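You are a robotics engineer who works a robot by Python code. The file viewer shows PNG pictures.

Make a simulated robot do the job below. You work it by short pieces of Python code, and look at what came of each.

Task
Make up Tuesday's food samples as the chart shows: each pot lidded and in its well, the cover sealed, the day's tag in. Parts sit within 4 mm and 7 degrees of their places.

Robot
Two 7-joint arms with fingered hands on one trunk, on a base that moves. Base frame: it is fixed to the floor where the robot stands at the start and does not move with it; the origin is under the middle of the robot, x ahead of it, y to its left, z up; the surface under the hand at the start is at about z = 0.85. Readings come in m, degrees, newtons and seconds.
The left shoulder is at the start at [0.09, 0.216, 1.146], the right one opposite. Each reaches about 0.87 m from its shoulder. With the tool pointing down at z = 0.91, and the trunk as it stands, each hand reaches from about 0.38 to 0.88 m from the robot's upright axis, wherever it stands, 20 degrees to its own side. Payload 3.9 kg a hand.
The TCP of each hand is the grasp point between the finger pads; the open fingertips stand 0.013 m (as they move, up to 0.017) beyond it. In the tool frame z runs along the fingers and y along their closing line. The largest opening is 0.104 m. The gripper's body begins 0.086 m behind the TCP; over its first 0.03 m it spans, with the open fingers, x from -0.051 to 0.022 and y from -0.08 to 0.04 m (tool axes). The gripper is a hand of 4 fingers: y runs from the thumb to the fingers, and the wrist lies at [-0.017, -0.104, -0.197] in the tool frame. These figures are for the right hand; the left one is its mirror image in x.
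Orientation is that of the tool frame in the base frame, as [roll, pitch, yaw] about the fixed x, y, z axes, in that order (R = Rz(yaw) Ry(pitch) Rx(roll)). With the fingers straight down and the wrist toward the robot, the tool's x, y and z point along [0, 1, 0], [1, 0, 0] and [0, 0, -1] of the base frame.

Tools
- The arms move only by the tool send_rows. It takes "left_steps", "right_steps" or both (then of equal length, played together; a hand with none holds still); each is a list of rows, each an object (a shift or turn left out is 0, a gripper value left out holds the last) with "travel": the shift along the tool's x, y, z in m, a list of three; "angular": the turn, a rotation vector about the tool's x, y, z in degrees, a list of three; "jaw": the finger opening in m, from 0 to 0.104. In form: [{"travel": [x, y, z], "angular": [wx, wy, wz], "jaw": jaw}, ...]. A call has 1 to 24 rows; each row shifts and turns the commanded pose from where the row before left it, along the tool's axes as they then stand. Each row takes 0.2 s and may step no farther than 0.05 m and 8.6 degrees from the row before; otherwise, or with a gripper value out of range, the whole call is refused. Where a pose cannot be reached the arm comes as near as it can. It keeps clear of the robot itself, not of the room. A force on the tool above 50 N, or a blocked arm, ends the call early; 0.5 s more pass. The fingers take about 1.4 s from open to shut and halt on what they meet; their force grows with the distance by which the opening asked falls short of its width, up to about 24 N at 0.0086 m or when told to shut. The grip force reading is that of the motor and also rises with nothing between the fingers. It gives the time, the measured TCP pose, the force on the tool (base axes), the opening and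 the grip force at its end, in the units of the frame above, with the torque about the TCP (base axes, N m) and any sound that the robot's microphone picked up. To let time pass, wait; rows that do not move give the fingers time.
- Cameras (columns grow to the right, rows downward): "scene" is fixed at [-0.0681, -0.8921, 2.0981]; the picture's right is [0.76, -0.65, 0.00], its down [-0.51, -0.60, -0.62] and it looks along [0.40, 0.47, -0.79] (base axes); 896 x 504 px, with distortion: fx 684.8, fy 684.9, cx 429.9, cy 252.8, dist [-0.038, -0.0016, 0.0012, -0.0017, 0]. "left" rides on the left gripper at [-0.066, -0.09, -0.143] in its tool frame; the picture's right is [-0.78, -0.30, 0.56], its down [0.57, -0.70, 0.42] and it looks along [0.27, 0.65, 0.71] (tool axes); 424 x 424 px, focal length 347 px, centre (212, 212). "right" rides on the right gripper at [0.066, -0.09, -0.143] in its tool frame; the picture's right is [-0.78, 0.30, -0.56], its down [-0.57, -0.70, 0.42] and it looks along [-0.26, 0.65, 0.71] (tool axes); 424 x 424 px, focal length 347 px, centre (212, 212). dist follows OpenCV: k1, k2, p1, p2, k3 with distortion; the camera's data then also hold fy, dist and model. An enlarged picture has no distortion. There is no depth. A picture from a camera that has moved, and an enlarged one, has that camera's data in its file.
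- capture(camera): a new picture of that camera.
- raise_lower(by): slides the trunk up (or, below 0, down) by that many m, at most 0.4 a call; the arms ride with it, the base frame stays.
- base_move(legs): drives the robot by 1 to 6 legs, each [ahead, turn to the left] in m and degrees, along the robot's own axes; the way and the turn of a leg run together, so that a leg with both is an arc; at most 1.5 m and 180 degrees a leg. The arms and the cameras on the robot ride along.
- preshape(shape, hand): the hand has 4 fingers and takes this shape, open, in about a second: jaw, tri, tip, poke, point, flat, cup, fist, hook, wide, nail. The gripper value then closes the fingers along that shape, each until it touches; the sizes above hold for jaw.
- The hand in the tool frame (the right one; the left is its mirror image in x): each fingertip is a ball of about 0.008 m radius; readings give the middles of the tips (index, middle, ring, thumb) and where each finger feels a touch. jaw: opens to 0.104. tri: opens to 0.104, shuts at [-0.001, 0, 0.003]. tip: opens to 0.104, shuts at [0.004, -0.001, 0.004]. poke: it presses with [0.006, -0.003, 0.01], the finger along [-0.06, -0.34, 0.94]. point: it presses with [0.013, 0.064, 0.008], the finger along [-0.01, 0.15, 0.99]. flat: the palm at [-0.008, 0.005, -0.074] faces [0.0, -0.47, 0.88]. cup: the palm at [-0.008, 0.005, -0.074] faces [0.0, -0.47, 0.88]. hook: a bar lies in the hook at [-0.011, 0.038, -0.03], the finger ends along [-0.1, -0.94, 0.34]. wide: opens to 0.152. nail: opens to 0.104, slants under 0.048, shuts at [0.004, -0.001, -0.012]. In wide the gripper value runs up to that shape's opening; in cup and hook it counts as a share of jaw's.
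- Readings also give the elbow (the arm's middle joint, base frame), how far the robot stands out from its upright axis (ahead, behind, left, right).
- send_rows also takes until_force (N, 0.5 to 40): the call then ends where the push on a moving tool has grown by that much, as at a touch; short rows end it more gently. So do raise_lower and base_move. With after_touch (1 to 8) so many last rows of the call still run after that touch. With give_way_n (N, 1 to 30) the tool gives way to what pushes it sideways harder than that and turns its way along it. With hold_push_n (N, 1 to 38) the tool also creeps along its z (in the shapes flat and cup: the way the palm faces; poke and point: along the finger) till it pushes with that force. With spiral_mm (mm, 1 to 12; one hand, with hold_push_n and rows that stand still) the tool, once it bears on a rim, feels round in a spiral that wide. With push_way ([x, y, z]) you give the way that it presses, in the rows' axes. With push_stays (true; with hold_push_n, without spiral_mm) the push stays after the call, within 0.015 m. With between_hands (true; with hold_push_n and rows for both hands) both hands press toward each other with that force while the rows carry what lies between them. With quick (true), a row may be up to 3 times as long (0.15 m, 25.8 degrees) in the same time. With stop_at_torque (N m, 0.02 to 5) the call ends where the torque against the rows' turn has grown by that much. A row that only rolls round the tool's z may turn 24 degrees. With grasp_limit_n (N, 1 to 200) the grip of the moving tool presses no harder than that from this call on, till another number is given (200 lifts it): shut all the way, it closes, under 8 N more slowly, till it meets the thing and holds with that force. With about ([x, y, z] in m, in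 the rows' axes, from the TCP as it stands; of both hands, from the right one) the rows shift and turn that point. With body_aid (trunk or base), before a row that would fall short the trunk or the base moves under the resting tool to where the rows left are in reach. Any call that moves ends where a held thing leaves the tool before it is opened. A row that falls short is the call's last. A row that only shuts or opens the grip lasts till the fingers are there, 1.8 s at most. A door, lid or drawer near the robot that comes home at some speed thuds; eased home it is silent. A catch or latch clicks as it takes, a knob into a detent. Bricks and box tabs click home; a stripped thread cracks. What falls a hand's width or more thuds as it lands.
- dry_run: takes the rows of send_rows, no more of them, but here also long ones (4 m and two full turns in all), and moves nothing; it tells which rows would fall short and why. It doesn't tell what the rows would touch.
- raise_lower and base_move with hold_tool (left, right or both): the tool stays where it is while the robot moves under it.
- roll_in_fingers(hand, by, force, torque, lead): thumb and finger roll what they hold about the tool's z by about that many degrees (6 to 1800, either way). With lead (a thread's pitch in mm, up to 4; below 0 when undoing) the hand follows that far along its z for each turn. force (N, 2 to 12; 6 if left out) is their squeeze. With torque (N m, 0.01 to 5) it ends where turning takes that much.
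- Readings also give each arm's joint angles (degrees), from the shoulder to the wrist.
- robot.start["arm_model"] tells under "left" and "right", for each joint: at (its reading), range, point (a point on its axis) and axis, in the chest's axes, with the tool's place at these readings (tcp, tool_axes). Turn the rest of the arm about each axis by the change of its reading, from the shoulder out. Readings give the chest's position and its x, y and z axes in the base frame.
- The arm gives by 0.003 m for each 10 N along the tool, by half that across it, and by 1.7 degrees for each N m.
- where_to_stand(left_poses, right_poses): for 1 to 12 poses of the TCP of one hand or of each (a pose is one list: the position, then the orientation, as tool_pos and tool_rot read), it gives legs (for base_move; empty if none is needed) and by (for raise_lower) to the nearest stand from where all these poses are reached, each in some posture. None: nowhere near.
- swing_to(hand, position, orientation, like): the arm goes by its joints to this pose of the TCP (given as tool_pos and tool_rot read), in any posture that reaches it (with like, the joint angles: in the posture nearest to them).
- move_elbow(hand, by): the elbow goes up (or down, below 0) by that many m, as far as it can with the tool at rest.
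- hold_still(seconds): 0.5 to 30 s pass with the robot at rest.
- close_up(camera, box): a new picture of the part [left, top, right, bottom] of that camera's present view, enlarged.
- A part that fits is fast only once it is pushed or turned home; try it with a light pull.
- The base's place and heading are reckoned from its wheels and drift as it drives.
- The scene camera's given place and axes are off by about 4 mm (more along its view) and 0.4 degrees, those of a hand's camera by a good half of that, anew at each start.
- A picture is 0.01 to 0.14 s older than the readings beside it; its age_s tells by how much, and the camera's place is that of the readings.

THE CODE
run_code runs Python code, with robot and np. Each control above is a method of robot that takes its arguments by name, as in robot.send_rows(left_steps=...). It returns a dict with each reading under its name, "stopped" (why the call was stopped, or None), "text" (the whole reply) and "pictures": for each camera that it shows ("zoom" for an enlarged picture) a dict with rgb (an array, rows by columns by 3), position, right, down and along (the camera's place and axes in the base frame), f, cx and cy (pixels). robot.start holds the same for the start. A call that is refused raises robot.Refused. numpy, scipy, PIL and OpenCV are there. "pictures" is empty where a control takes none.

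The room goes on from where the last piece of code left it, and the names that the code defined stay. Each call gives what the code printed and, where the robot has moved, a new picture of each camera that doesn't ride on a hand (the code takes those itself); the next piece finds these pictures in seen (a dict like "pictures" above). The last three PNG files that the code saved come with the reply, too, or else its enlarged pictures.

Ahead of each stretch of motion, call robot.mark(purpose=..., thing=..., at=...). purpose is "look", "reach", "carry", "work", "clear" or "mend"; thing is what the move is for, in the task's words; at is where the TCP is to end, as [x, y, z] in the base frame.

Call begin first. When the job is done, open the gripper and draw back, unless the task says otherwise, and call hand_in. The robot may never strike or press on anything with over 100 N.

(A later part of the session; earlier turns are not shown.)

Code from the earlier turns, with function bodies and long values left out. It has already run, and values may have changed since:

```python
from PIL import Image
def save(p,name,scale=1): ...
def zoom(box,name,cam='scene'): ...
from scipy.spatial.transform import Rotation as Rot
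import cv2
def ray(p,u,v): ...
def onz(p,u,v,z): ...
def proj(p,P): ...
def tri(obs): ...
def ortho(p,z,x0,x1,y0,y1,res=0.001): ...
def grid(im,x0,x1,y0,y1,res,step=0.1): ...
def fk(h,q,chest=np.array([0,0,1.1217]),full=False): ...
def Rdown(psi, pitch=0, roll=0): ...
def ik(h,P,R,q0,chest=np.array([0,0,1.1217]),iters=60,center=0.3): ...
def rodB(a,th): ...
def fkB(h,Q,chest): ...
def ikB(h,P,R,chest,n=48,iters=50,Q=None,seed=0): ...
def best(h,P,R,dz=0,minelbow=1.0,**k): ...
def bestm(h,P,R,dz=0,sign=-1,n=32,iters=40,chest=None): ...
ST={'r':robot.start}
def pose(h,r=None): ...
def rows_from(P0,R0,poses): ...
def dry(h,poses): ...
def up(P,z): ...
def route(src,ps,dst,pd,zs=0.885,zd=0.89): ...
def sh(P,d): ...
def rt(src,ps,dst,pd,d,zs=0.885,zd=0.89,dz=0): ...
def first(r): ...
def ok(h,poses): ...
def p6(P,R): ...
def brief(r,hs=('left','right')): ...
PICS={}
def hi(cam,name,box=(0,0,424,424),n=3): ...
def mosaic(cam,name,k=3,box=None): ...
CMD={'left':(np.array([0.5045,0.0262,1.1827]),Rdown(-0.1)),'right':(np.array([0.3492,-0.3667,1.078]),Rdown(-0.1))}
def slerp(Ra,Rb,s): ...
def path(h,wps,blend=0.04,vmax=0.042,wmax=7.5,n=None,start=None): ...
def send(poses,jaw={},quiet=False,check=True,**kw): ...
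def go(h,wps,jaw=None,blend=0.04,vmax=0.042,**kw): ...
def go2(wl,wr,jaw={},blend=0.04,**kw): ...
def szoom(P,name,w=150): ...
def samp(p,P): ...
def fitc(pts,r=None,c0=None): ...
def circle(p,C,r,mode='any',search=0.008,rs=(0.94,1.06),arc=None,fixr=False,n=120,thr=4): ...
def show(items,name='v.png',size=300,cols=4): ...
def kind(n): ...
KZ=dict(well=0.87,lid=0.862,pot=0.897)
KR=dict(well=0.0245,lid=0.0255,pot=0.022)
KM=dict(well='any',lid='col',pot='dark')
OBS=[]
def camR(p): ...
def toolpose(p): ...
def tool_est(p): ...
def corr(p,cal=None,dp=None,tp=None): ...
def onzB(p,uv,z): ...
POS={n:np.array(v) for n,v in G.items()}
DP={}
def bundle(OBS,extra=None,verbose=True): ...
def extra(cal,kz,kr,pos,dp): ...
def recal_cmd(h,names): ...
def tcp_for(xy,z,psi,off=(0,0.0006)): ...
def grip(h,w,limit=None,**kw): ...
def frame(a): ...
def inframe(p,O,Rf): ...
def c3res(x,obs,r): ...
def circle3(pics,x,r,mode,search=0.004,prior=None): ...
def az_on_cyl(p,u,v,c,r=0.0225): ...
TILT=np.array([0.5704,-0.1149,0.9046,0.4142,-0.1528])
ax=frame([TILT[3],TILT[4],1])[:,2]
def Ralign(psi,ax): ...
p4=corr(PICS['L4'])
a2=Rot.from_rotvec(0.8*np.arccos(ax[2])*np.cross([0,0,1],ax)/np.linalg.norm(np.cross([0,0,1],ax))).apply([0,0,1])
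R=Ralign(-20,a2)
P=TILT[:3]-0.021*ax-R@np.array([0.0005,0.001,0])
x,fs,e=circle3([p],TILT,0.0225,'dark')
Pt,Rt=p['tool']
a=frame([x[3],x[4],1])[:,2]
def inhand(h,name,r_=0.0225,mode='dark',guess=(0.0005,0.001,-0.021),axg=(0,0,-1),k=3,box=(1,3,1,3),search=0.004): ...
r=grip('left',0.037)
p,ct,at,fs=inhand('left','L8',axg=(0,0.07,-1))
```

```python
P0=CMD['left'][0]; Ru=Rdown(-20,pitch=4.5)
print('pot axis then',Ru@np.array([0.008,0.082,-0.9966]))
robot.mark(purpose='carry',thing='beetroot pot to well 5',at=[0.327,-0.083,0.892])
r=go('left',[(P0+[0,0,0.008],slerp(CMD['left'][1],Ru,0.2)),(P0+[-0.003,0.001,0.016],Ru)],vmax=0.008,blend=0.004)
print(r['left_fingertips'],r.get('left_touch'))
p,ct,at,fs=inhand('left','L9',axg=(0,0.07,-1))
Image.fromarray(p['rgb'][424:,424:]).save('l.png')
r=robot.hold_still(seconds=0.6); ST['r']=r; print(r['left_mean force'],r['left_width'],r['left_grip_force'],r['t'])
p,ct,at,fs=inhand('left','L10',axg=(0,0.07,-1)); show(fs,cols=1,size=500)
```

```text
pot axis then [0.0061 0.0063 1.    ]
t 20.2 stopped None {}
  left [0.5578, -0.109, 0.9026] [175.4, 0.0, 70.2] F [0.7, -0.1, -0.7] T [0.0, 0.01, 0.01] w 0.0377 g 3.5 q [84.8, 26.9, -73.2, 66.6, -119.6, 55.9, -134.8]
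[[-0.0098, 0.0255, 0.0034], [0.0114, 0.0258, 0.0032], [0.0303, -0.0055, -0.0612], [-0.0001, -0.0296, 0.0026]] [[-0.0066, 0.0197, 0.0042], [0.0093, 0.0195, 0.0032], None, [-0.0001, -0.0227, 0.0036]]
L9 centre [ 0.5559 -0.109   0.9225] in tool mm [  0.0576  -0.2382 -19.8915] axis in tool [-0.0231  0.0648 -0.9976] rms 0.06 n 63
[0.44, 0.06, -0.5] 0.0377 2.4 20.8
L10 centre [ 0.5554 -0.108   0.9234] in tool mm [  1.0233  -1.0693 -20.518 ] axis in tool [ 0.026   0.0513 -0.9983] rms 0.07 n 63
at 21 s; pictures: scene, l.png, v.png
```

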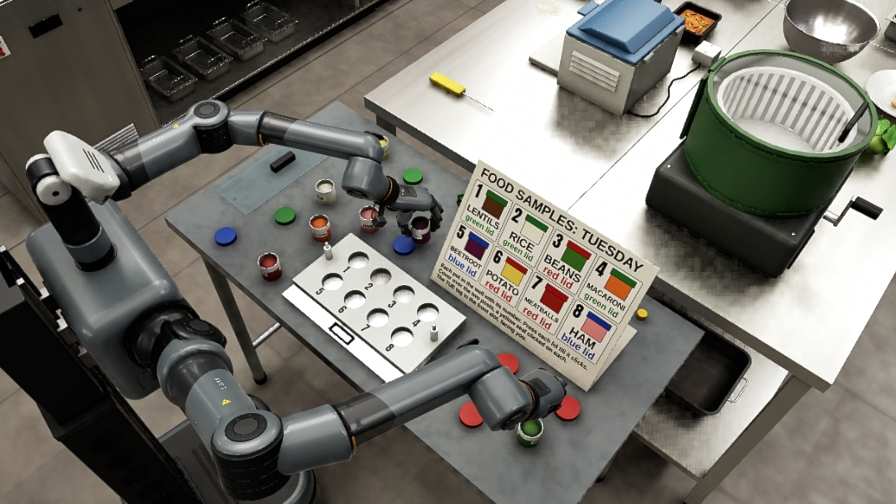

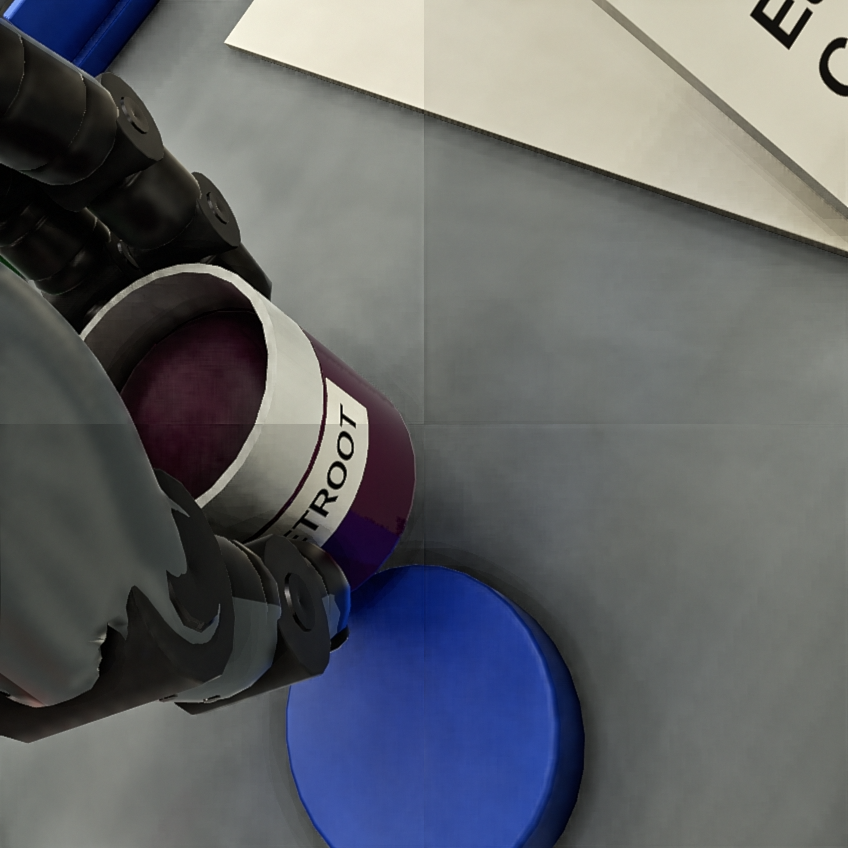

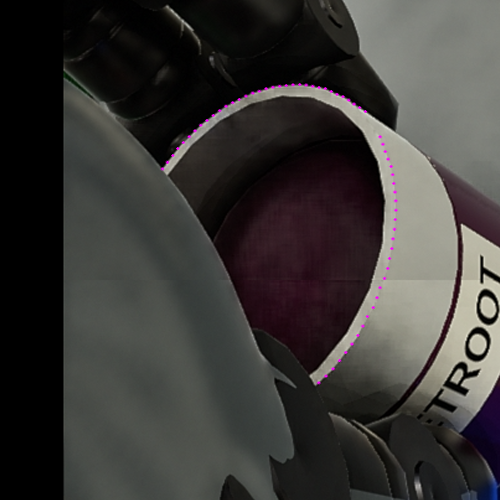

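```python
def shift(a,b,box):
    x0,y0,x1,y1=box; A=cv2.cvtColor(a['rgb'],cv2.COLOR_RGB2GRAY).astype(np.float32); B=cv2.cvtColor(b['rgb'],cv2.COLOR_RGB2GRAY).astype(np.float32)
    m=25; res=cv2.matchTemplate(B[y0-m:y1+m,x0-m:x1+m],A[y0:y1,x0:x1],cv2.TM_CCOEFF_NORMED); i,j=np.unravel_index(res.argmax(),res.shape)
    sub=lambda v:0.5*(v[0]-v[2])/(v[0]-2*v[1]+v[2])
    return j-m+sub(res[i,j-1:j+2]),i-m+sub(res[i-1:i+2,j]),res.max()
for a,b in (('L8','L9'),('L9','L10')):
    print(a,b,'label',shift(PICS[a],PICS[b],(424+315,424+395,424+365,424+500)),'rim',shift(PICS[a],PICS[b],(424+150,424+255,424+260,424+310)),'thumb',shift(PICS[a],PICS[b],(424+275,424+560,424+335,424+660)),'index',shift(PICS[a],PICS[b],(424+190,424+165,424+245,424+240)))
print(r['text'][:900])
```

```text
L8 L9 label (np.float64(6.458855241537094), np.float64(6.849800676107407), np.float32(0.86539334)) rim (np.float64(8.332676827907562), np.float64(4.635522544384003), np.float32(0.9019106)) thumb (np.float64(5.2371295392513275), np.float64(8.51224222779274), np.float32(0.67623454)) index (np.float64(1.2594712376594543), np.float64(2.748088002204895), np.float32(0.9714561))
L9 L10 label (np.float64(-3.2185921370983124), np.float64(0.2721717953681946), np.float32(0.8079833)) rim (np.float64(-8.626555681228638), np.float64(3.254984825849533), np.float32(0.93177915)) thumb (np.float64(-1.284396916627884), np.float64(-1.6000207960605621), np.float32(0.8896704)) index (np.float64(-2.011276690289378), np.float64(-3.84398053586483), np.float32(0.9966569))
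t: 20.8
left_tool_pos: [0.5578, -0.1093, 0.9029]
left_tool_rot: [175.4, -0.1, 70.1]
left_force: [-0.5, 0.1, -0.7]
left_mean force: [0.44, 0.06, -0.5]
left_ft_torque: [-0.01, -0.03, -0.01]
left_width: 0.0377
left_grip_force: 2.4
left_shape: tri
left_fingertips: [[-0.0098, 0.0255, 0.0034], [0.0114, 0.0258, 0.0032], [0.0306, -0.0055, -0.0588], [-0.0001, -0.0296, 0.0026]]
left_touch: [[-0.0066, 0.0198, 0.0037], [0.0093, 0.0198, 0.0027], -, [-0.0007, -0.0227, 0.0042]]
left_joint angles: [84.8, 26.8, -73.1, 66.4, -119.5, 56.0, -135.0]
left_elbow: [0.2779, 0.24, 1.1321]
right_tool_pos: [0.3962, -0.606, 0.9898]
right_tool_rot: [180.0, 0.0, 89.9]
right_force: [-1.1, -0.1, -0.5]
right_mean force: [0.56, 0.19, -0.21]
right_ft_torque: [0.01, 0.01, 0.0]
right_width: 0.0702
right_grip_force: 0.0
right_shape: tri
right_fingertips: [[0.01, 0.043, 0.0042], [-0.0113, 0.0431, 0.0041], [-0.029, -0.0067, -0.
at 21 s; pictures: none, as the robot has not moved
```

```python
Rv=Rdown(-20,pitch=2.0); Pz=np.array([0.578,-0.108,0.8805])
robot.mark(purpose='mend',thing='beetroot pot: stand it upright and grip it firmly',at=Pz.tolist())
r=go('left',[(np.array([0.578,-0.108,0.899]),Rv),(Pz,Rv)],vmax=0.009,blend=0.008)
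r=send({'left':[CMD['left']]*3},{'left':0.033},check=False)
print(r['left_fingertips'],r.get('left_touch'),r.get('left_mean force'))
p,ct,at,fs=inhand('left','L11',axg=(0,0.04,-1))
Image.fromarray(p['rgb'][424:,424:]).save('l.png')
```

```text
t 22.5 stopped None {}
  left [0.5777, -0.1074, 0.88] [177.7, -0.1, 70.1] F [0.6, -1.5, -0.2] T [0.02, -0.01, -0.01] w 0.0383 g 3.8 q [83.6, 22.5, -72.9, 56.7, -116.5, 53.9, -141.9]
t 23.6 stopped None {}
  left [0.5777, -0.1074, 0.8801] [177.7, -0.1, 70.1] F [-0.1, -0.7, 0.0] T [0.02, -0.01, 0.01] w 0.0361 g 9.4 q [83.6, 22.6, -72.9, 56.7, -116.5, 53.9, -141.9]
[[-0.0086, 0.0246, 0.0041], [0.0113, 0.026, 0.0037], [0.0299, -0.0045, -0.0641], [0.0001, -0.0283, 0.0032]] [[-0.0073, 0.0198, 0.0045], [0.0089, 0.0205, 0.0028], None, [-0.0004, -0.023, 0.0031]] [0.03, -0.31, 0.23]
L11 centre [ 0.5769 -0.1065  0.9017] in tool mm [  0.5407  -0.8396 -20.7124] axis in tool [ 0.0025  0.0597 -0.9982] rms 0.05 n 64
at 24 s; pictures: scene, l.png
```

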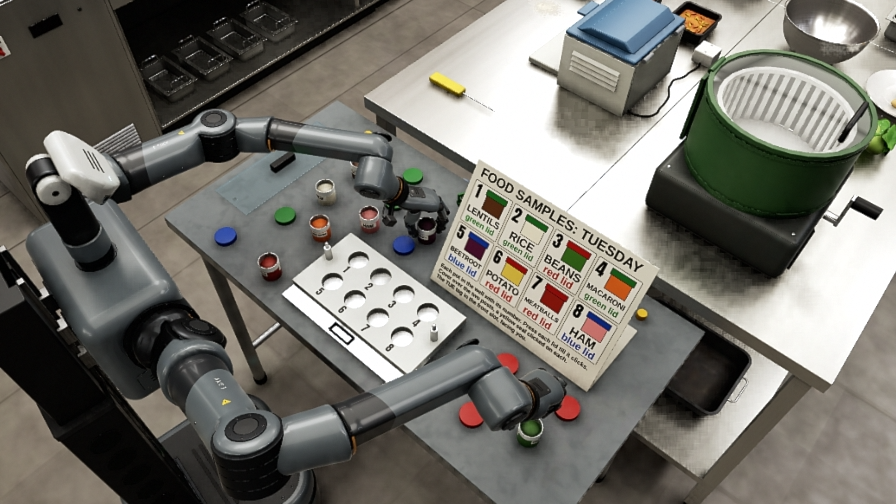

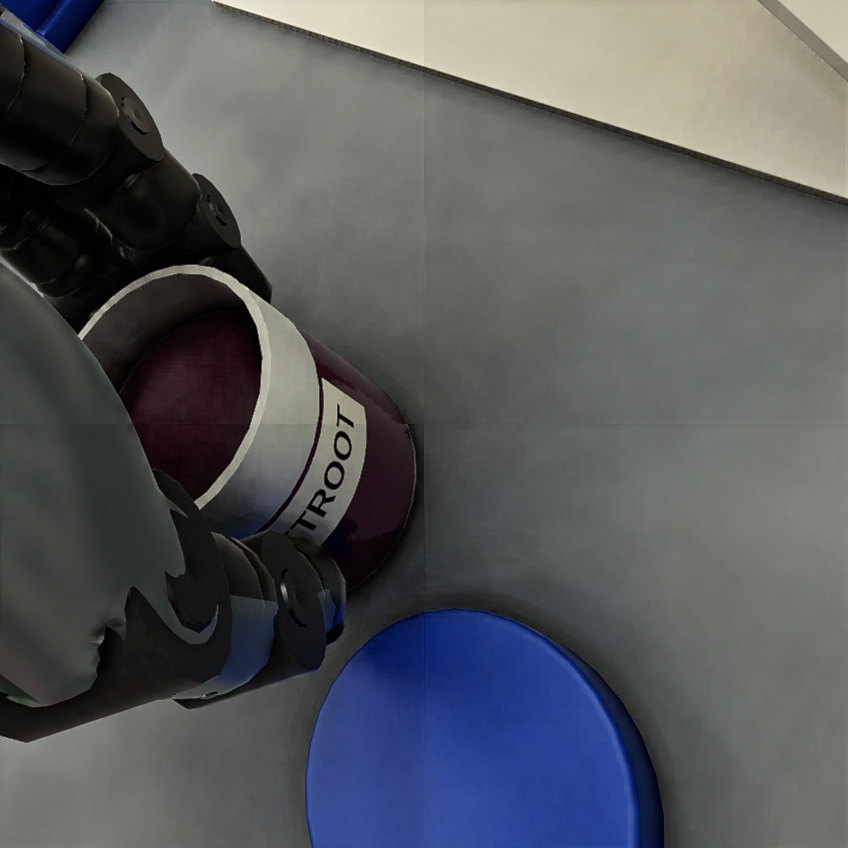

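```python
def Rfor(psi,at):
    """tool rotation with heading psi that makes the held axis (tool frame) vertical"""
    at=np.array(at,float)/np.linalg.norm(at); v=np.cross(at,[0,0,-1]); s=np.linalg.norm(v)
    return Rdown(psi)@(Rot.from_rotvec(v/s*np.arcsin(s)).as_matrix() if s>1e-9 else np.eye(3))
R5=Rfor(-20,[0.0025,0.057,-0.998]); print(R5@at)
rim=np.array([0.0005,-0.0005,-0.0207])
P5=np.r_[POS['w5'],0.9385]-R5@rim; print(P5)
robot.mark(purpose='carry',thing='beetroot pot to well 5',at=[P5[0],P5[1],0.891])
P0=CMD['left'][0]
r=go('left',[(P0+[0,0,0.045],R5),(P5+[0.02,0,0.014],R5),(P5,R5)],blend=0.025,vmax=0.035)
print(r['left_fingertips'],r.get('left_touch'))
p,ct,at,fs=inhand('left','L12',axg=(0,0.05,-1),box=(0,3,1,3))
Image.fromarray(p['rgb'][:,424:]).save('l.png')
ps=corr(szoom((0.35,-0.10,0.90),'S_t')); save(ps,'s.png')
```

```text
[ 0.0025 -0.001   1.    ]
[ 0.328  -0.0845  0.9179]
t 26.1 stopped None {}
  left [0.3264, -0.0846, 0.9151] [176.5, -0.2, 70.1] F [0.0, -0.9, 0.4] T [-0.01, 0.01, -0.05] w 0.0361 g 9.5 q [85.2, 41.0, -73.2, 118.5, -127.6, 78.6, -100.8]
[[-0.0086, 0.0246, 0.0041], [0.0113, 0.026, 0.0037], [0.0299, -0.0045, -0.0641], [0.0001, -0.0283, 0.0032]] [[-0.0074, 0.02, 0.0035], [0.0085, 0.0204, 0.002], None, [0.0003, -0.0228, 0.0032]]
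L12 centre [ 0.3248 -0.0838  0.9361] in tool mm [  0.1004  -0.7865 -20.2227] axis in tool [-0.0059  0.052  -0.9986] rms 0.07 n 55
at 26 s; pictures: scene, l.png, s.png
```

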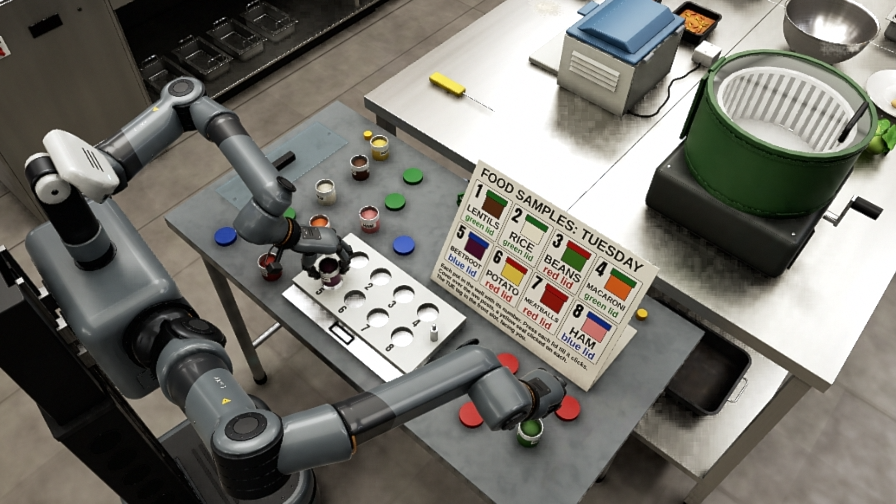

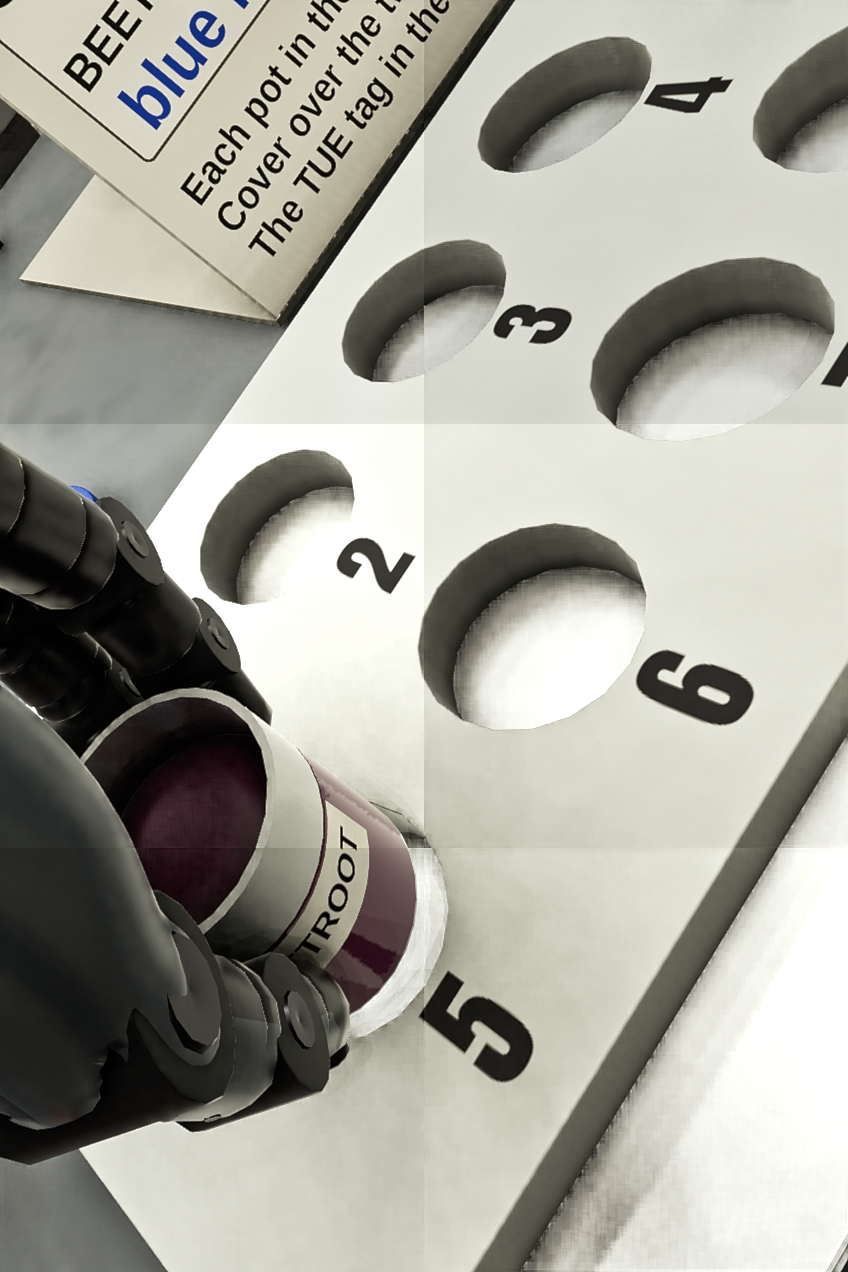

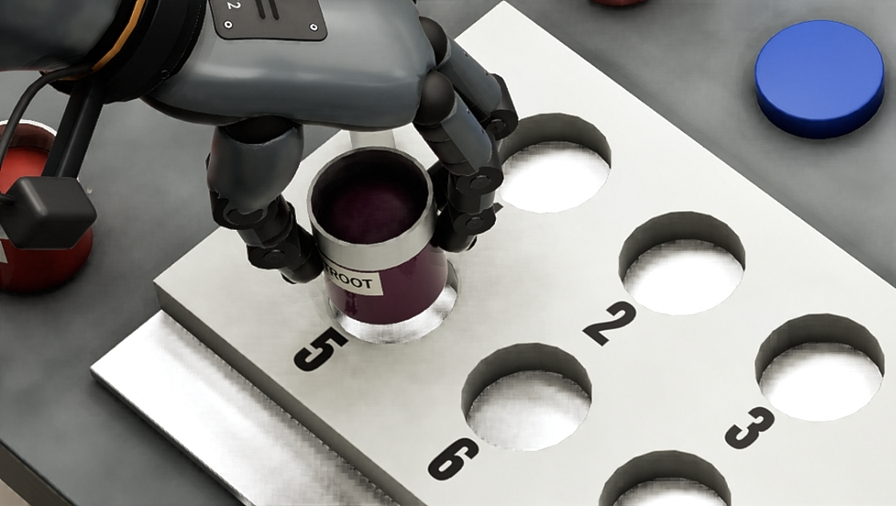

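```python
def addobs(pn,names,search=0.005,minn=50):
    it=[]
    for n in names:
        k=kind(n); p=corr(PICS[pn],dp=DP.get(pn))
        try: f=circle(p,(*POS[n][:2],KZ[k]),KR[k],KM[k],search=search,rs=(0.97,1.03))
        except Exception as e: print(pn,n,'fail'); continue
        good=f['n']>=minn and f['rms']<0.17
        print(pn,n,'d mm',(f['c'][:2]-POS[n][:2])*1e3,'r %.2f'%(f['r']*1e3),f['n'],round(f['rms'],2),'' if good else 'DROP'); it.append((p,f,n))
        if good: OBS.append((pn,n,f))
    return it
OBS=[(pn,{'beet':'beetO','b2':'bO2'}.get(n,n),f) for pn,n,f in OBS]; POS['beetO']=POS['beet0']; POS['bO2']=POS['b2']
it=addobs('L12',['w2','w3','w4','w6','w7'])
bundle(OBS,extra)
# body radius / height from the standing beans pot
pr=corr(PICS['R2'],dp=DP['R2']); pl=corr(PICS['L2'],dp=DP['L2'])
def facing(p,c,half=75):
    a=np.degrees(np.arctan2(p['position'][1]-c[1],p['position'][0]-c[0])); return (a-half,a+half)
for p_,n in ((pr,'beans'),(pl,'beetO')):
    f=circle(p_,(*POS[n],0.8505),0.022,'any',search=0.002,arc=facing(p_,POS[n]),n=60,thr=2); print(n,(f['c'][:2]-POS[n])*1e3,f['r'],f['n'],f['rms']); it.append((p_,f,n))
p=corr(PICS['L12'],dp=DP['L12']); ps=corr(PICS['S_t'])
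for p_ in (p,ps):
    f=circle(p_,(*POS['w5'],0.885),0.0218,'light',search=0.004,arc=facing(p_,POS['w5'],70),n=60,fixr=True); print((f['c'][:2]-POS['w5'])*1e3,f['r'],f['n'],f['rms'],facing(p_,POS['w5'],0)); it.append((p_,f,'bottom'))
show(it,cols=5,size=260)
```

```text
L12 w2 d mm [-0.9684  0.0558] r 23.32 99 0.12 
L12 w3 d mm [-1.3085  0.6555] r 23.31 120 0.13 
L12 w4 d mm [-1.6691  1.489 ] r 23.23 117 0.14 
L12 w6 d mm [-0.5265  0.0507] r 23.35 119 0.1 
L12 w7 d mm [-0.8016  0.71  ] r 23.28 117 0.12 
scene [-1.2149 -0.5082  0.4119] [0.0821 0.1492 0.0886] sd [1.7639 1.5094 1.7846]
left [-0.3789  0.7265 -0.3389] [ 0.034   0.0626 -0.009 ] sd [0.6376 0.8264 0.9044]
right [-0.7805  3.0243  1.3634] [ 0.0221 -0.0993  0.109 ] sd [0.6215 0.8722 0.9423]
{'lid': (np.float64(0.8624), np.float64(0.001), np.float64(0.02499)), 'pot': (np.float64(0.901), np.float64(0.001), np.float64(0.0225)), 'well': (np.float64(0.8768), np.float64(0.001), np.float64(0.02354))}
{'b1': (0.216, 0.1976), 'bO2': (0.5229, -0.0956), 'beans': (0.4101, -0.6096), 'beetO': (0.6241, -0.0803), 'g1': (0.6759, 0.0648), 'g2': (0.5872, 0.0258), 'g3': (0.3579, 0.161), 'ham': (0.4969, 0.0059), 'lentils': (0.5814, 0.1582), 'mac': (0.3936, 0.0583), 'meat': (0.2433, 0.0377), 'r1': (0.483, -0.4721), 'r3': (0.5075, -0.6181), 'rice': (0.4679, 0.1438), 'w1': (0.4062, -0.0725), 'w2': (0.416, -0.1418), 'w3': (0.4258, -0.2111), 'w4': (0.4356, -0.2804), 'w5': (0.327, -0.0838), 'w6': (0.3369, -0.1531), 'w7': (0.3467, -0.2223), 'w8': (0.3564, -0.2916)}
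cost 63.10189461620414
L1 [-0.4651  0.2463 -0.0784] [0.0503 0.0212 0.0117]
L12 [-0.0796  0.054   0.3536] [-0.0447  0.0006 -0.0103]
L2 [ 0.4161 -0.1135 -0.2296] [-0.0028 -0.0017  0.0006]
R1 [ 0.3826 -0.1434  0.0119] [0.0013 0.0038 0.0152]
R2 [-0.2418 -0.0383 -0.0617] [-0.0065  0.002  -0.0257]
beans [ 0.9649 -0.4682] 0.022444734344951197 51 0.10598052927482027
beetO [1.3314 0.2367] 0.02285453018211671 58 0.07108941409308951
[-0.2056  0.767 ] 0.0218 48 0.10090990872602228 (np.float64(-165.17972436345235), np.float64(-165.17972436345235))
[-0.5888  1.9024] 0.0218 60 0.08952636062340245 (np.float64(-116.1052052321634), np.float64(-116.1052052321634))
at 26 s; pictures: v.png
```

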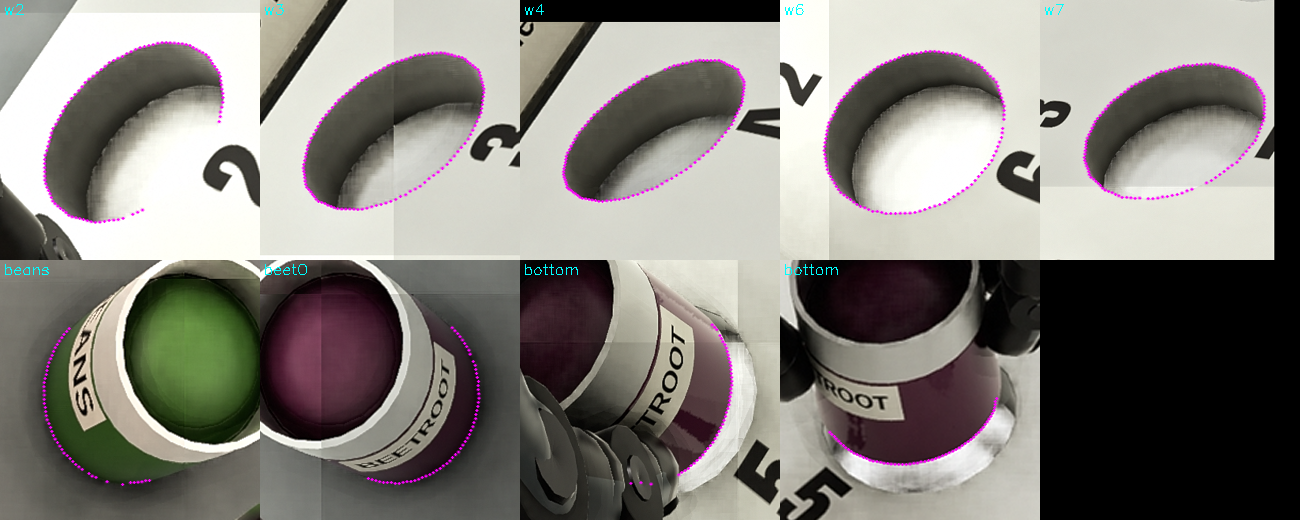

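```python
for z in (0.858,0.86):
    f=circle(p,(*POS['w6'],z),0.0235,'dark',search=0.004,arc=(facing(p,POS['w6'],0)[0]+180-45,facing(p,POS['w6'],0)[0]+180+45),n=60,fixr=True); print('floor',z,(f['c'][:2]-POS['w6'])*1e3,f['n'])
P0,R0_=CMD['left']; d=np.array([0.0015,-0.0003,0])
ps_=[(P0+d+[0,0,-z],R0_) for z in (0.004,0.009,0.014,0.019,0.023,0.026,0.029)]
r=send({'left':ps_},until_force=5); print(r['left_fingertips'],r.get('left_touch'))
ps=corr(szoom((0.35,-0.10,0.90),'S_t')); save(ps,'s.png')
```

```text
floor 0.858 [ 0.8696 -0.2995] 50
floor 0.86 [-0.6613  0.2101] 48
t 28.4 stopped stopped in row 7 (left hand): the force on the tool changed by as much as was asked; the commanded pose now lies on the row's line, as far along as the tool got {}
  left [0.329, -0.0847, 0.8905] [176.8, -0.2, 70.1] F [0.0, 0.9, 0.4] T [0.05, 0.02, -0.02] w 0.0363 g 9.0 q [83.5, 39.8, -75.7, 117.4, -130.8, 76.9, -99.8]
[[-0.0086, 0.0246, 0.0041], [0.0113, 0.026, 0.0037], [0.0299, -0.0045, -0.0641], [0.0001, -0.0283, 0.0032]] [[-0.007, 0.0198, 0.0039], [0.0094, 0.0207, 0.004], None, [-0.0003, -0.0235, 0.0039]]
at 28 s; pictures: scene, s.png
```

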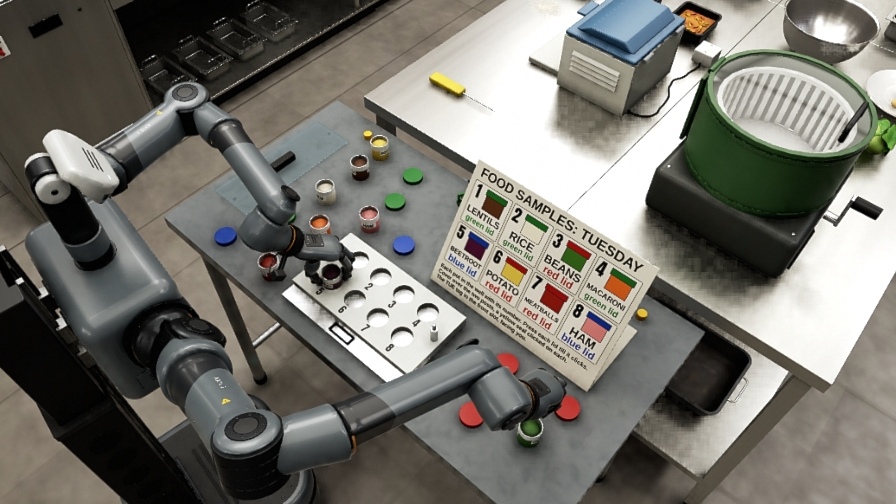

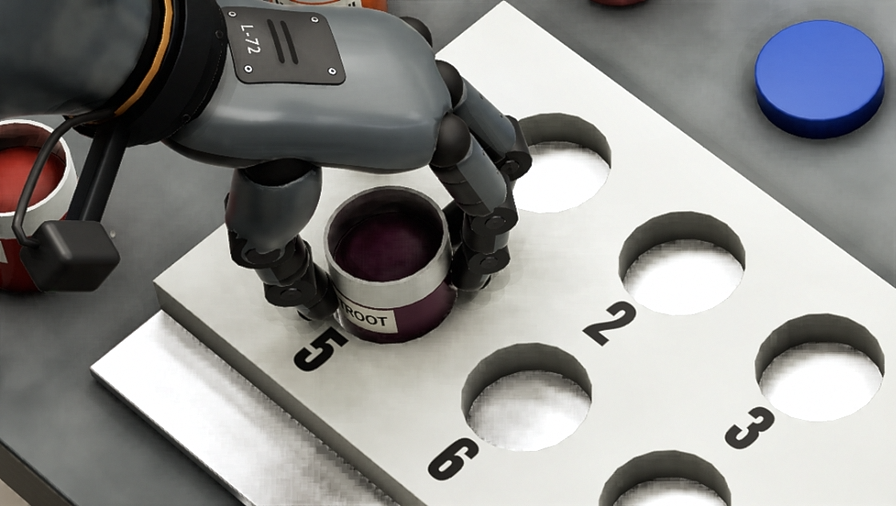

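```python
CMD['left']=(np.array([0.329,-0.0847,0.8905]),R0_)
def send(poses,jaw={},quiet=False,check=True,**kw):
    args={}
    for h,ps in poses.items():
        rows=rows_from(*CMD[h],ps)
        if h in jaw:
            j=jaw[h]
            if np.isscalar(j): rows[0]['jaw']=float(j)
            else:
                for i,v in j.items(): rows[i]['jaw']=float(v)
        args[h+'_steps']=rows
    if check:
        t=robot.dry_run(**args)['text']
        if not t.startswith('every'): raise RuntimeError(t)
    r=robot.send_rows(**args,**kw); ST['r']=r
    for h,ps in poses.items():
        Pm,Rm=pose(h,r); s=r['stopped'] or ''
        if 'measured one' in s or any(k in kw for k in('hold_push_n','give_way_n')): CMD[h]=(Pm,Rm)
        elif s:
            allp=[CMD[h]]+list(ps); cand=[(a[0]+(b[0]-a[0])*u,slerp(a[1],b[1],u)) for a,b in zip(allp[:-1],allp[1:]) for u in np.linspace(0,1,21)]
            CMD[h]=min(cand,key=lambda c:np.linalg.norm(c[0]-Pm))
        else: CMD[h]=(np.array(ps[-1][0],float),ps[-1][1])
    if not quiet: brief(r,tuple(poses))
    for k,v in r.items():
        if 'sound' in k or 'hear' in k or 'micro' in k: print('   SOUND',k,v)
    return r
def settle_cmd(h,g=0.6):
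    Pm,Rm=pose(h); d=Pm-CMD[h][0]; print('   measured-cmd mm',d*1e3); CMD[h]=(CMD[h][0]+g*d,CMD[h][1])
def reach_rows(h,P,R,zt=0.965,release=None,via=[],drop=0.045):
    P0,R0=CMD[h]; wps=[]
    if P0[2]<zt-0.01: wps.append((np.r_[P0[:2],zt],R0))
    wps+=via+[(np.r_[P[:2],max(P[2]+drop,zt-0.005)],R),(P+[0,0,0.012],R)]
    ps=path(h,wps,blend=0.03)+[(P+[0,0,0.004],R),(P,R)]
    return ([CMD[h]] if release else [])+ps
def reach(h,P,R,jaw,release=None,**k):
    ps=reach_rows(h,P,R,release=release,**k)
    j={0:release,4:jaw} if release else {0:jaw}
    r=send({h:ps},{h:j}); settle_cmd(h); return r
for psi in (45,-20):
    P,R=tcp_for(POS['lentils'],0.8815,psi,(0.0005,0.0)); print(psi,ok('left',[(P+[0,0,0.08],R),(P,R),(np.r_[POS['w1'],0.98],Rdown(38)),(np.r_[POS['w1'],0.89],Rdown(38))]))
P,R=tcp_for(POS['lentils'],0.8815,45,(0.0005,0.0))
robot.mark(purpose='reach',thing='lentils pot',at=P.tolist())
r=reach('left',P,R,0.062,release=0.054,zt=0.975)
p,ct,at,fs=inhand('left','Lp')
Image.fromarray(p['rgb'][424:,424:]).save('l.png')
```

```text
45 ok
-20 ok
t 32.9 stopped None {}
  left [0.5813, 0.1584, 0.8829] [179.8, 0.3, 135.3] F [0.6, 0.7, 0.0] T [0.0, 0.05, -0.03] w 0.0613 g 0.0 q [80.8, 45.7, -75.4, 71.7, -125.6, 84.4, -89.4]
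   measured-cmd mm [-0.4882  0.5203  1.4   ]
Lp centre [0.5809 0.1571 0.9016] in tool mm [  0.0061  -0.7513 -18.839 ] axis in tool [-0.0056  0.0084 -0.9999] rms 0.07 n 65
at 33 s; pictures: scene, l.png
```

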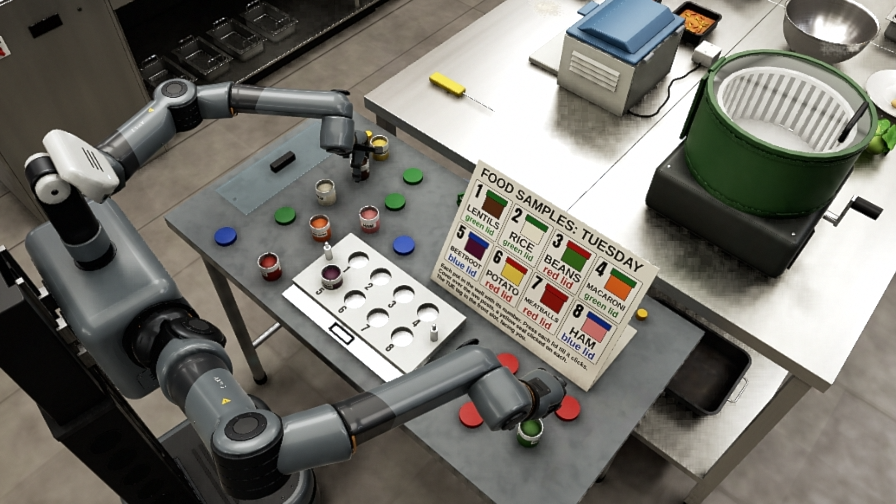

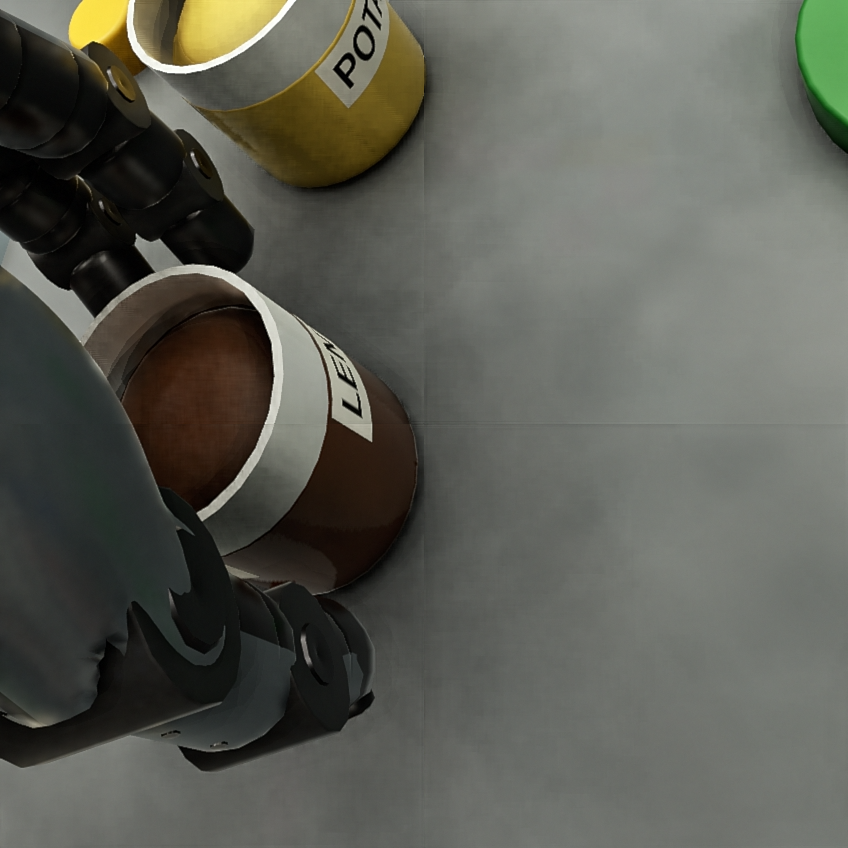

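```python
def close_on(h,w,dP=(0,0,0),n=4):
    P,R=CMD[h]; r=send({h:[(P+np.array(dP),R)]*n},{h:w},check=False)
    print('   tips',r[h+'_fingertips'],'touch',r.get(h+'_touch')); return r
def holding(h,wmin,gmin=6):
    r=ST['r']; t=r.get(h+'_touch') or [None]*4
    return r[h+'_width']>wmin and r[h+'_grip_force']>gmin and t[3] is not None and (t[0] is not None or t[1] is not None)
def carry(h,P,R,zt=0.985,via=[],vmax=0.04):
    P0,R0=CMD[h]
    wps=[(np.r_[P0[:2],zt],R0)]+via+[(np.r_[P[:2],zt],R),(P+[0,0,0.01],R)]
    ps=path(h,wps,blend=0.035,vmax=vmax)+[(P+[0,0,0.003],R),(P,R)]
    r=send({h:ps}); 
    if not r['stopped']: settle_cmd(h)
    return r
r=close_on('left',0.033,(0,0,-0.001),n=5)
p,ct,at,fs=inhand('left','Lp')
Image.fromarray(p['rgb'][424:,424:]).save('l.png')
print(holding('left',0.034))
```

```text
t 34.4 stopped None {}
  left [0.5815, 0.1583, 0.8825] [179.8, 0.3, 135.3] F [0.0, -1.0, 0.0] T [-0.02, -0.04, 0.0] w 0.0356 g 12.6 q [80.8, 45.6, -75.4, 71.6, -125.6, 84.3, -89.4]
   tips [[-0.0091, 0.0272, 0.0036], [0.0112, 0.0269, 0.0036], [0.0302, -0.0067, -0.0609], [-0.0001, -0.0282, 0.0026]] touch [[-0.0064, 0.0223, 0.0037], [0.0096, 0.0219, 0.0045], None, [0.0001, -0.0213, 0.0028]]
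Lp centre [0.5816 0.1578 0.9018] in tool mm [  0.1937   0.1169 -19.3782] axis in tool [-0.0056  0.0097 -0.9999] rms 0.06 n 66
True
at 34 s; pictures: scene, l.png
```

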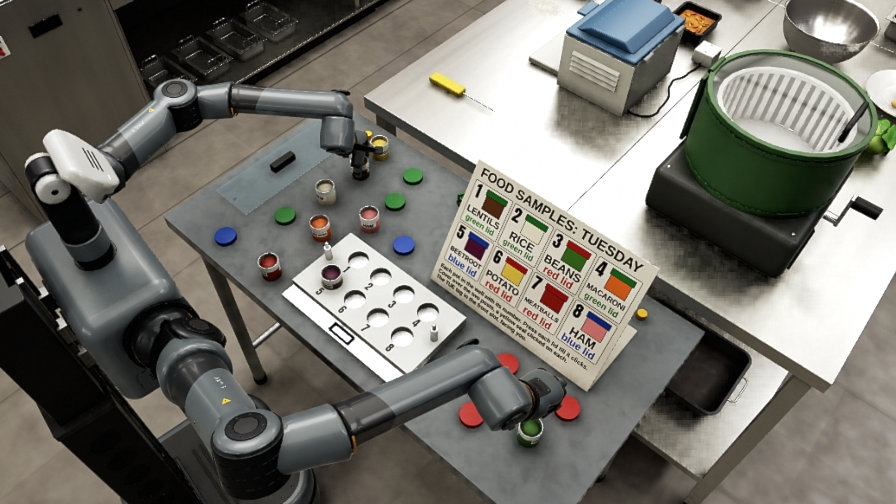

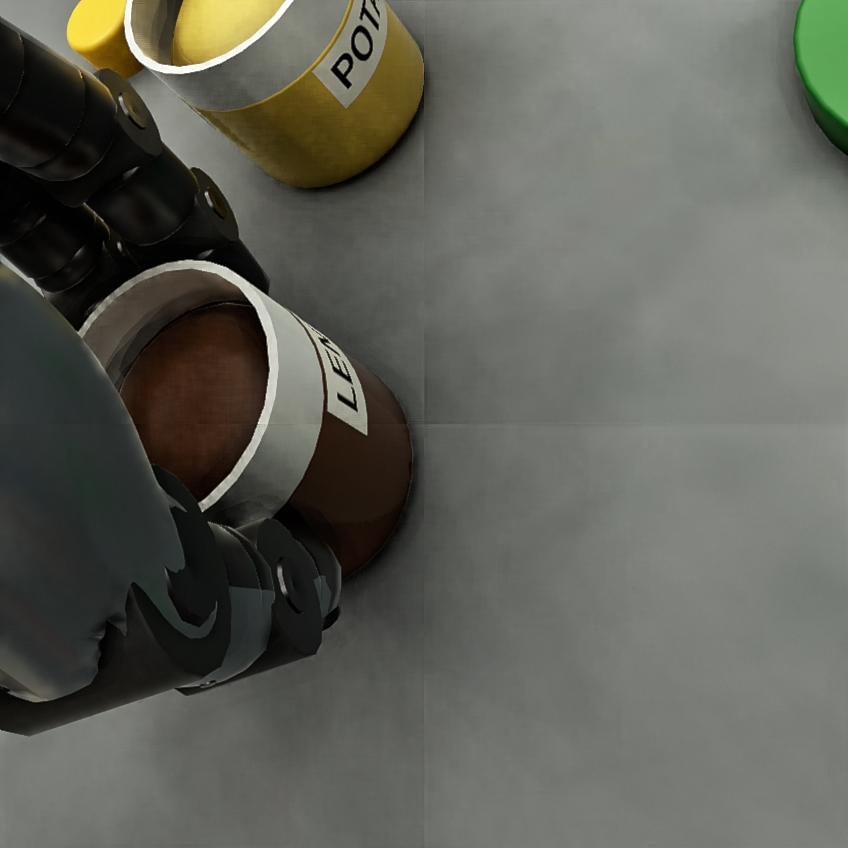

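```python
def pot_hover(h,well,psi,ct,at,thing,**k):
    R=Rfor(psi,0.5*np.array(at)+[0,0,-0.5]); P=np.r_[POS[well],0.9385]-R@ct
    robot.mark(purpose='carry',thing=thing,at=[float(P[0]),float(P[1]),0.891])
    return carry(h,P,R,**k)
NH=[0]
def pot_measure(h,well,empt):
    NH[0]+=1; pn='H%d'%NH[0]
    p,ct,at,fs=inhand(h,pn,box=(0,3,1,3),guess=(0,0,-0.0195))
    Pt,Rt=p['tool']; it=list(fs); ds=[]
    for n in empt:
        u,v=proj(p,np.r_[POS[n],KZ['well']])
        if not(30<v<1240 and (454<u<1240 if h=='left' else 30<u<818)): continue
        f=circle(p,(*POS[n],KZ['well']),KR['well'],'any',search=0.004,rs=(0.97,1.03))
        print('   ',n,(f['c'][:2]-POS[n])*1e3,round(f['r']*1e3,2),f['n'],round(f['rms'],2)); it.append((p,f,n))
        if f['n']>70 and f['rms']<0.17: OBS.append((pn,n,f))
    rimw=Pt+Rt@ct; a=Rt@at; bot=rimw-0.049*a
    print('   rim-well mm',(rimw[:2]-POS[well])*1e3,'bottom-well',(bot[:2]-POS[well])*1e3,'z',bot[2])
    ps=corr(szoom((*POS[well],0.90),'S_t')); obs=[]
    for p_ in (p,ps):
        try:
            f=circle(p_,bot,0.0223,'light',search=0.003,arc=facing(p_,bot,65),n=60,fixr=True); it.append((p_,f,'bottom'))
            print('   bottom',p_['cam'],(f['c'][:2]-POS[well])*1e3,f['n'],round(f['rms'],2))
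        except Exception as e: print('   bottom fail')
    show(it,cols=4,size=260)
    save(ps,'s.png')
    return rimw,bot
r=pot_hover('left','w1',38,ct,at,'lentils pot to well 1')
rimw,bot=pot_measure('left','w1',['w2','w3','w6'])
```

```text
t 37.7 stopped None {}
  left [0.4072, -0.0724, 0.9184] [179.9, 0.4, 128.3] F [-0.1, -0.3, -0.8] T [-0.03, -0.01, 0.03] w 0.0372 g 11.8 q [100.3, 24.3, -85.7, 85.9, -109.8, 97.2, -60.9]
   measured-cmd mm [ 0.84    0.3455 -0.7221]
H1 centre [ 0.4069 -0.0733  0.9378] in tool mm [ -0.2313  -0.2552 -19.2461] axis in tool [-0.0158  0.0141 -0.9998] rms 0.07 n 67
    w2 [ 0.5757 -0.8241] 23.52 89 0.11
   rim-well mm [ 0.7144 -0.7971] bottom-well [-0.0338 -0.8055] z 0.8887837983931508
   bottom left [0.3129 0.158 ] 49 0.1
   bottom scene [0.0768 0.9219] 56 0.14
at 38 s; pictures: scene, v.png, s.png
```

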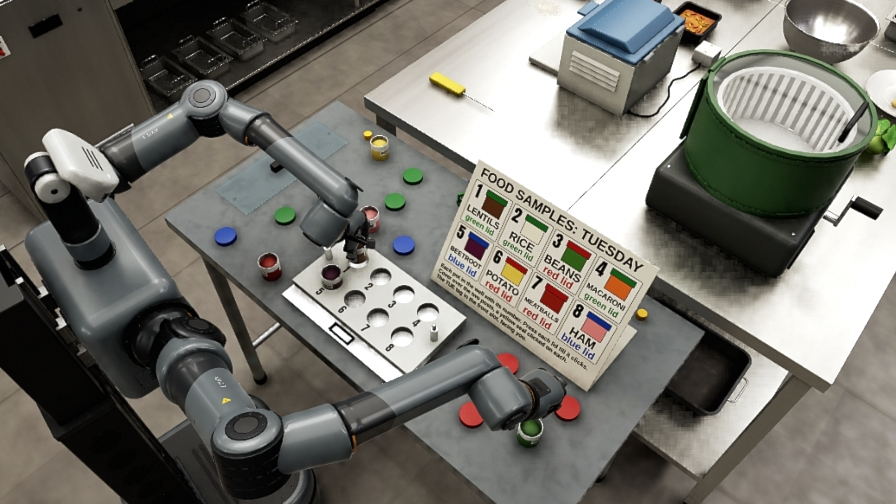

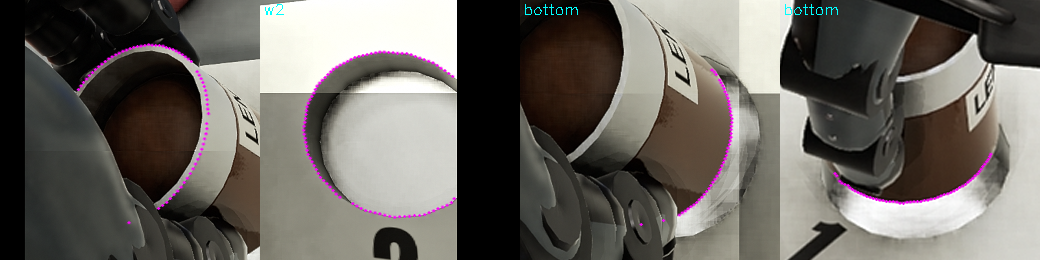

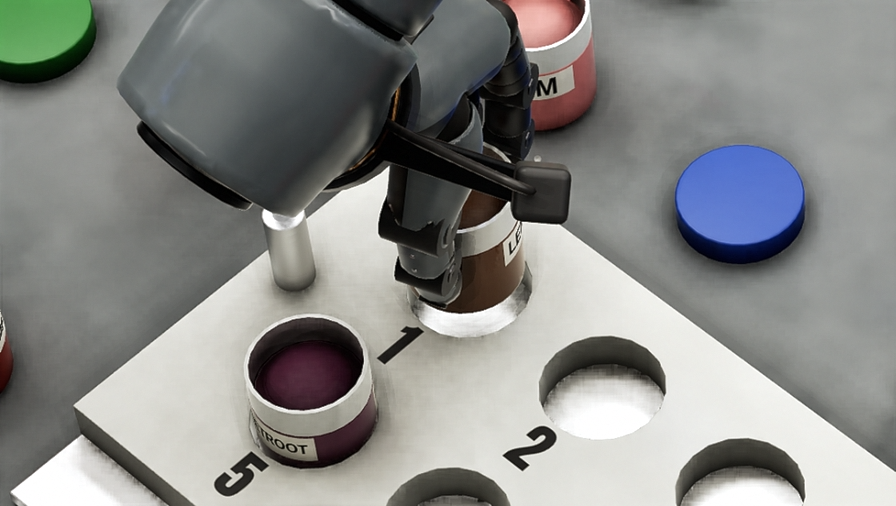

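```python
def insert(h,d,depth,force=5,steps=(0.14,0.33,0.52,0.70,0.84,0.93,1.0)):
    P0,R0=CMD[h]; d=np.r_[d,0]
    return send({h:[(P0+d+[0,0,-depth*s],R0) for s in steps]},until_force=force)
r=insert('left',(0,-0.0002),bot[2]-0.8595)
z=r['left_tool_pos'][2]
if z<0.894:
    P,R=tcp_for(POS['potato'],0.881,10,(0.0003,0.0))
    robot.mark(purpose='reach',thing='potato pot',at=P.tolist())
    r=reach('left',P,R,0.062,release=0.054,zt=0.975)
    p,ct,at,fs=inhand('left','Lp')
    Image.fromarray(p['rgb'][424:,424:]).save('l.png')
```

```text
t 39.7 stopped None {}
  left [0.4065, -0.0716, 0.8901] [179.9, 0.4, 128.3] F [0.1, 0.2, -0.5] T [0.03, -0.03, 0.0] w 0.0372 g 11.8 q [98.3, 22.8, -87.7, 85.3, -111.6, 95.3, -59.3]
t 44.4 stopped None {}
  left [0.6625, 0.1834, 0.8815] [179.9, 0.0, 100.3] F [-0.3, 0.1, -0.4] T [0.01, 0.0, -0.01] w 0.0612 g 0.0 q [82.5, 45.8, -83.1, 52.5, -105.7, 52.0, -137.4]
   measured-cmd mm [0.0579 0.4937 0.5   ]
Lp centre [0.6626 0.1824 0.9003] in tool mm [ -0.5583  -0.2307 -18.4876] axis in tool [ 0.0014  0.0022 -1.    ] rms 0.05 n 69
at 44 s; pictures: scene, l.png
```

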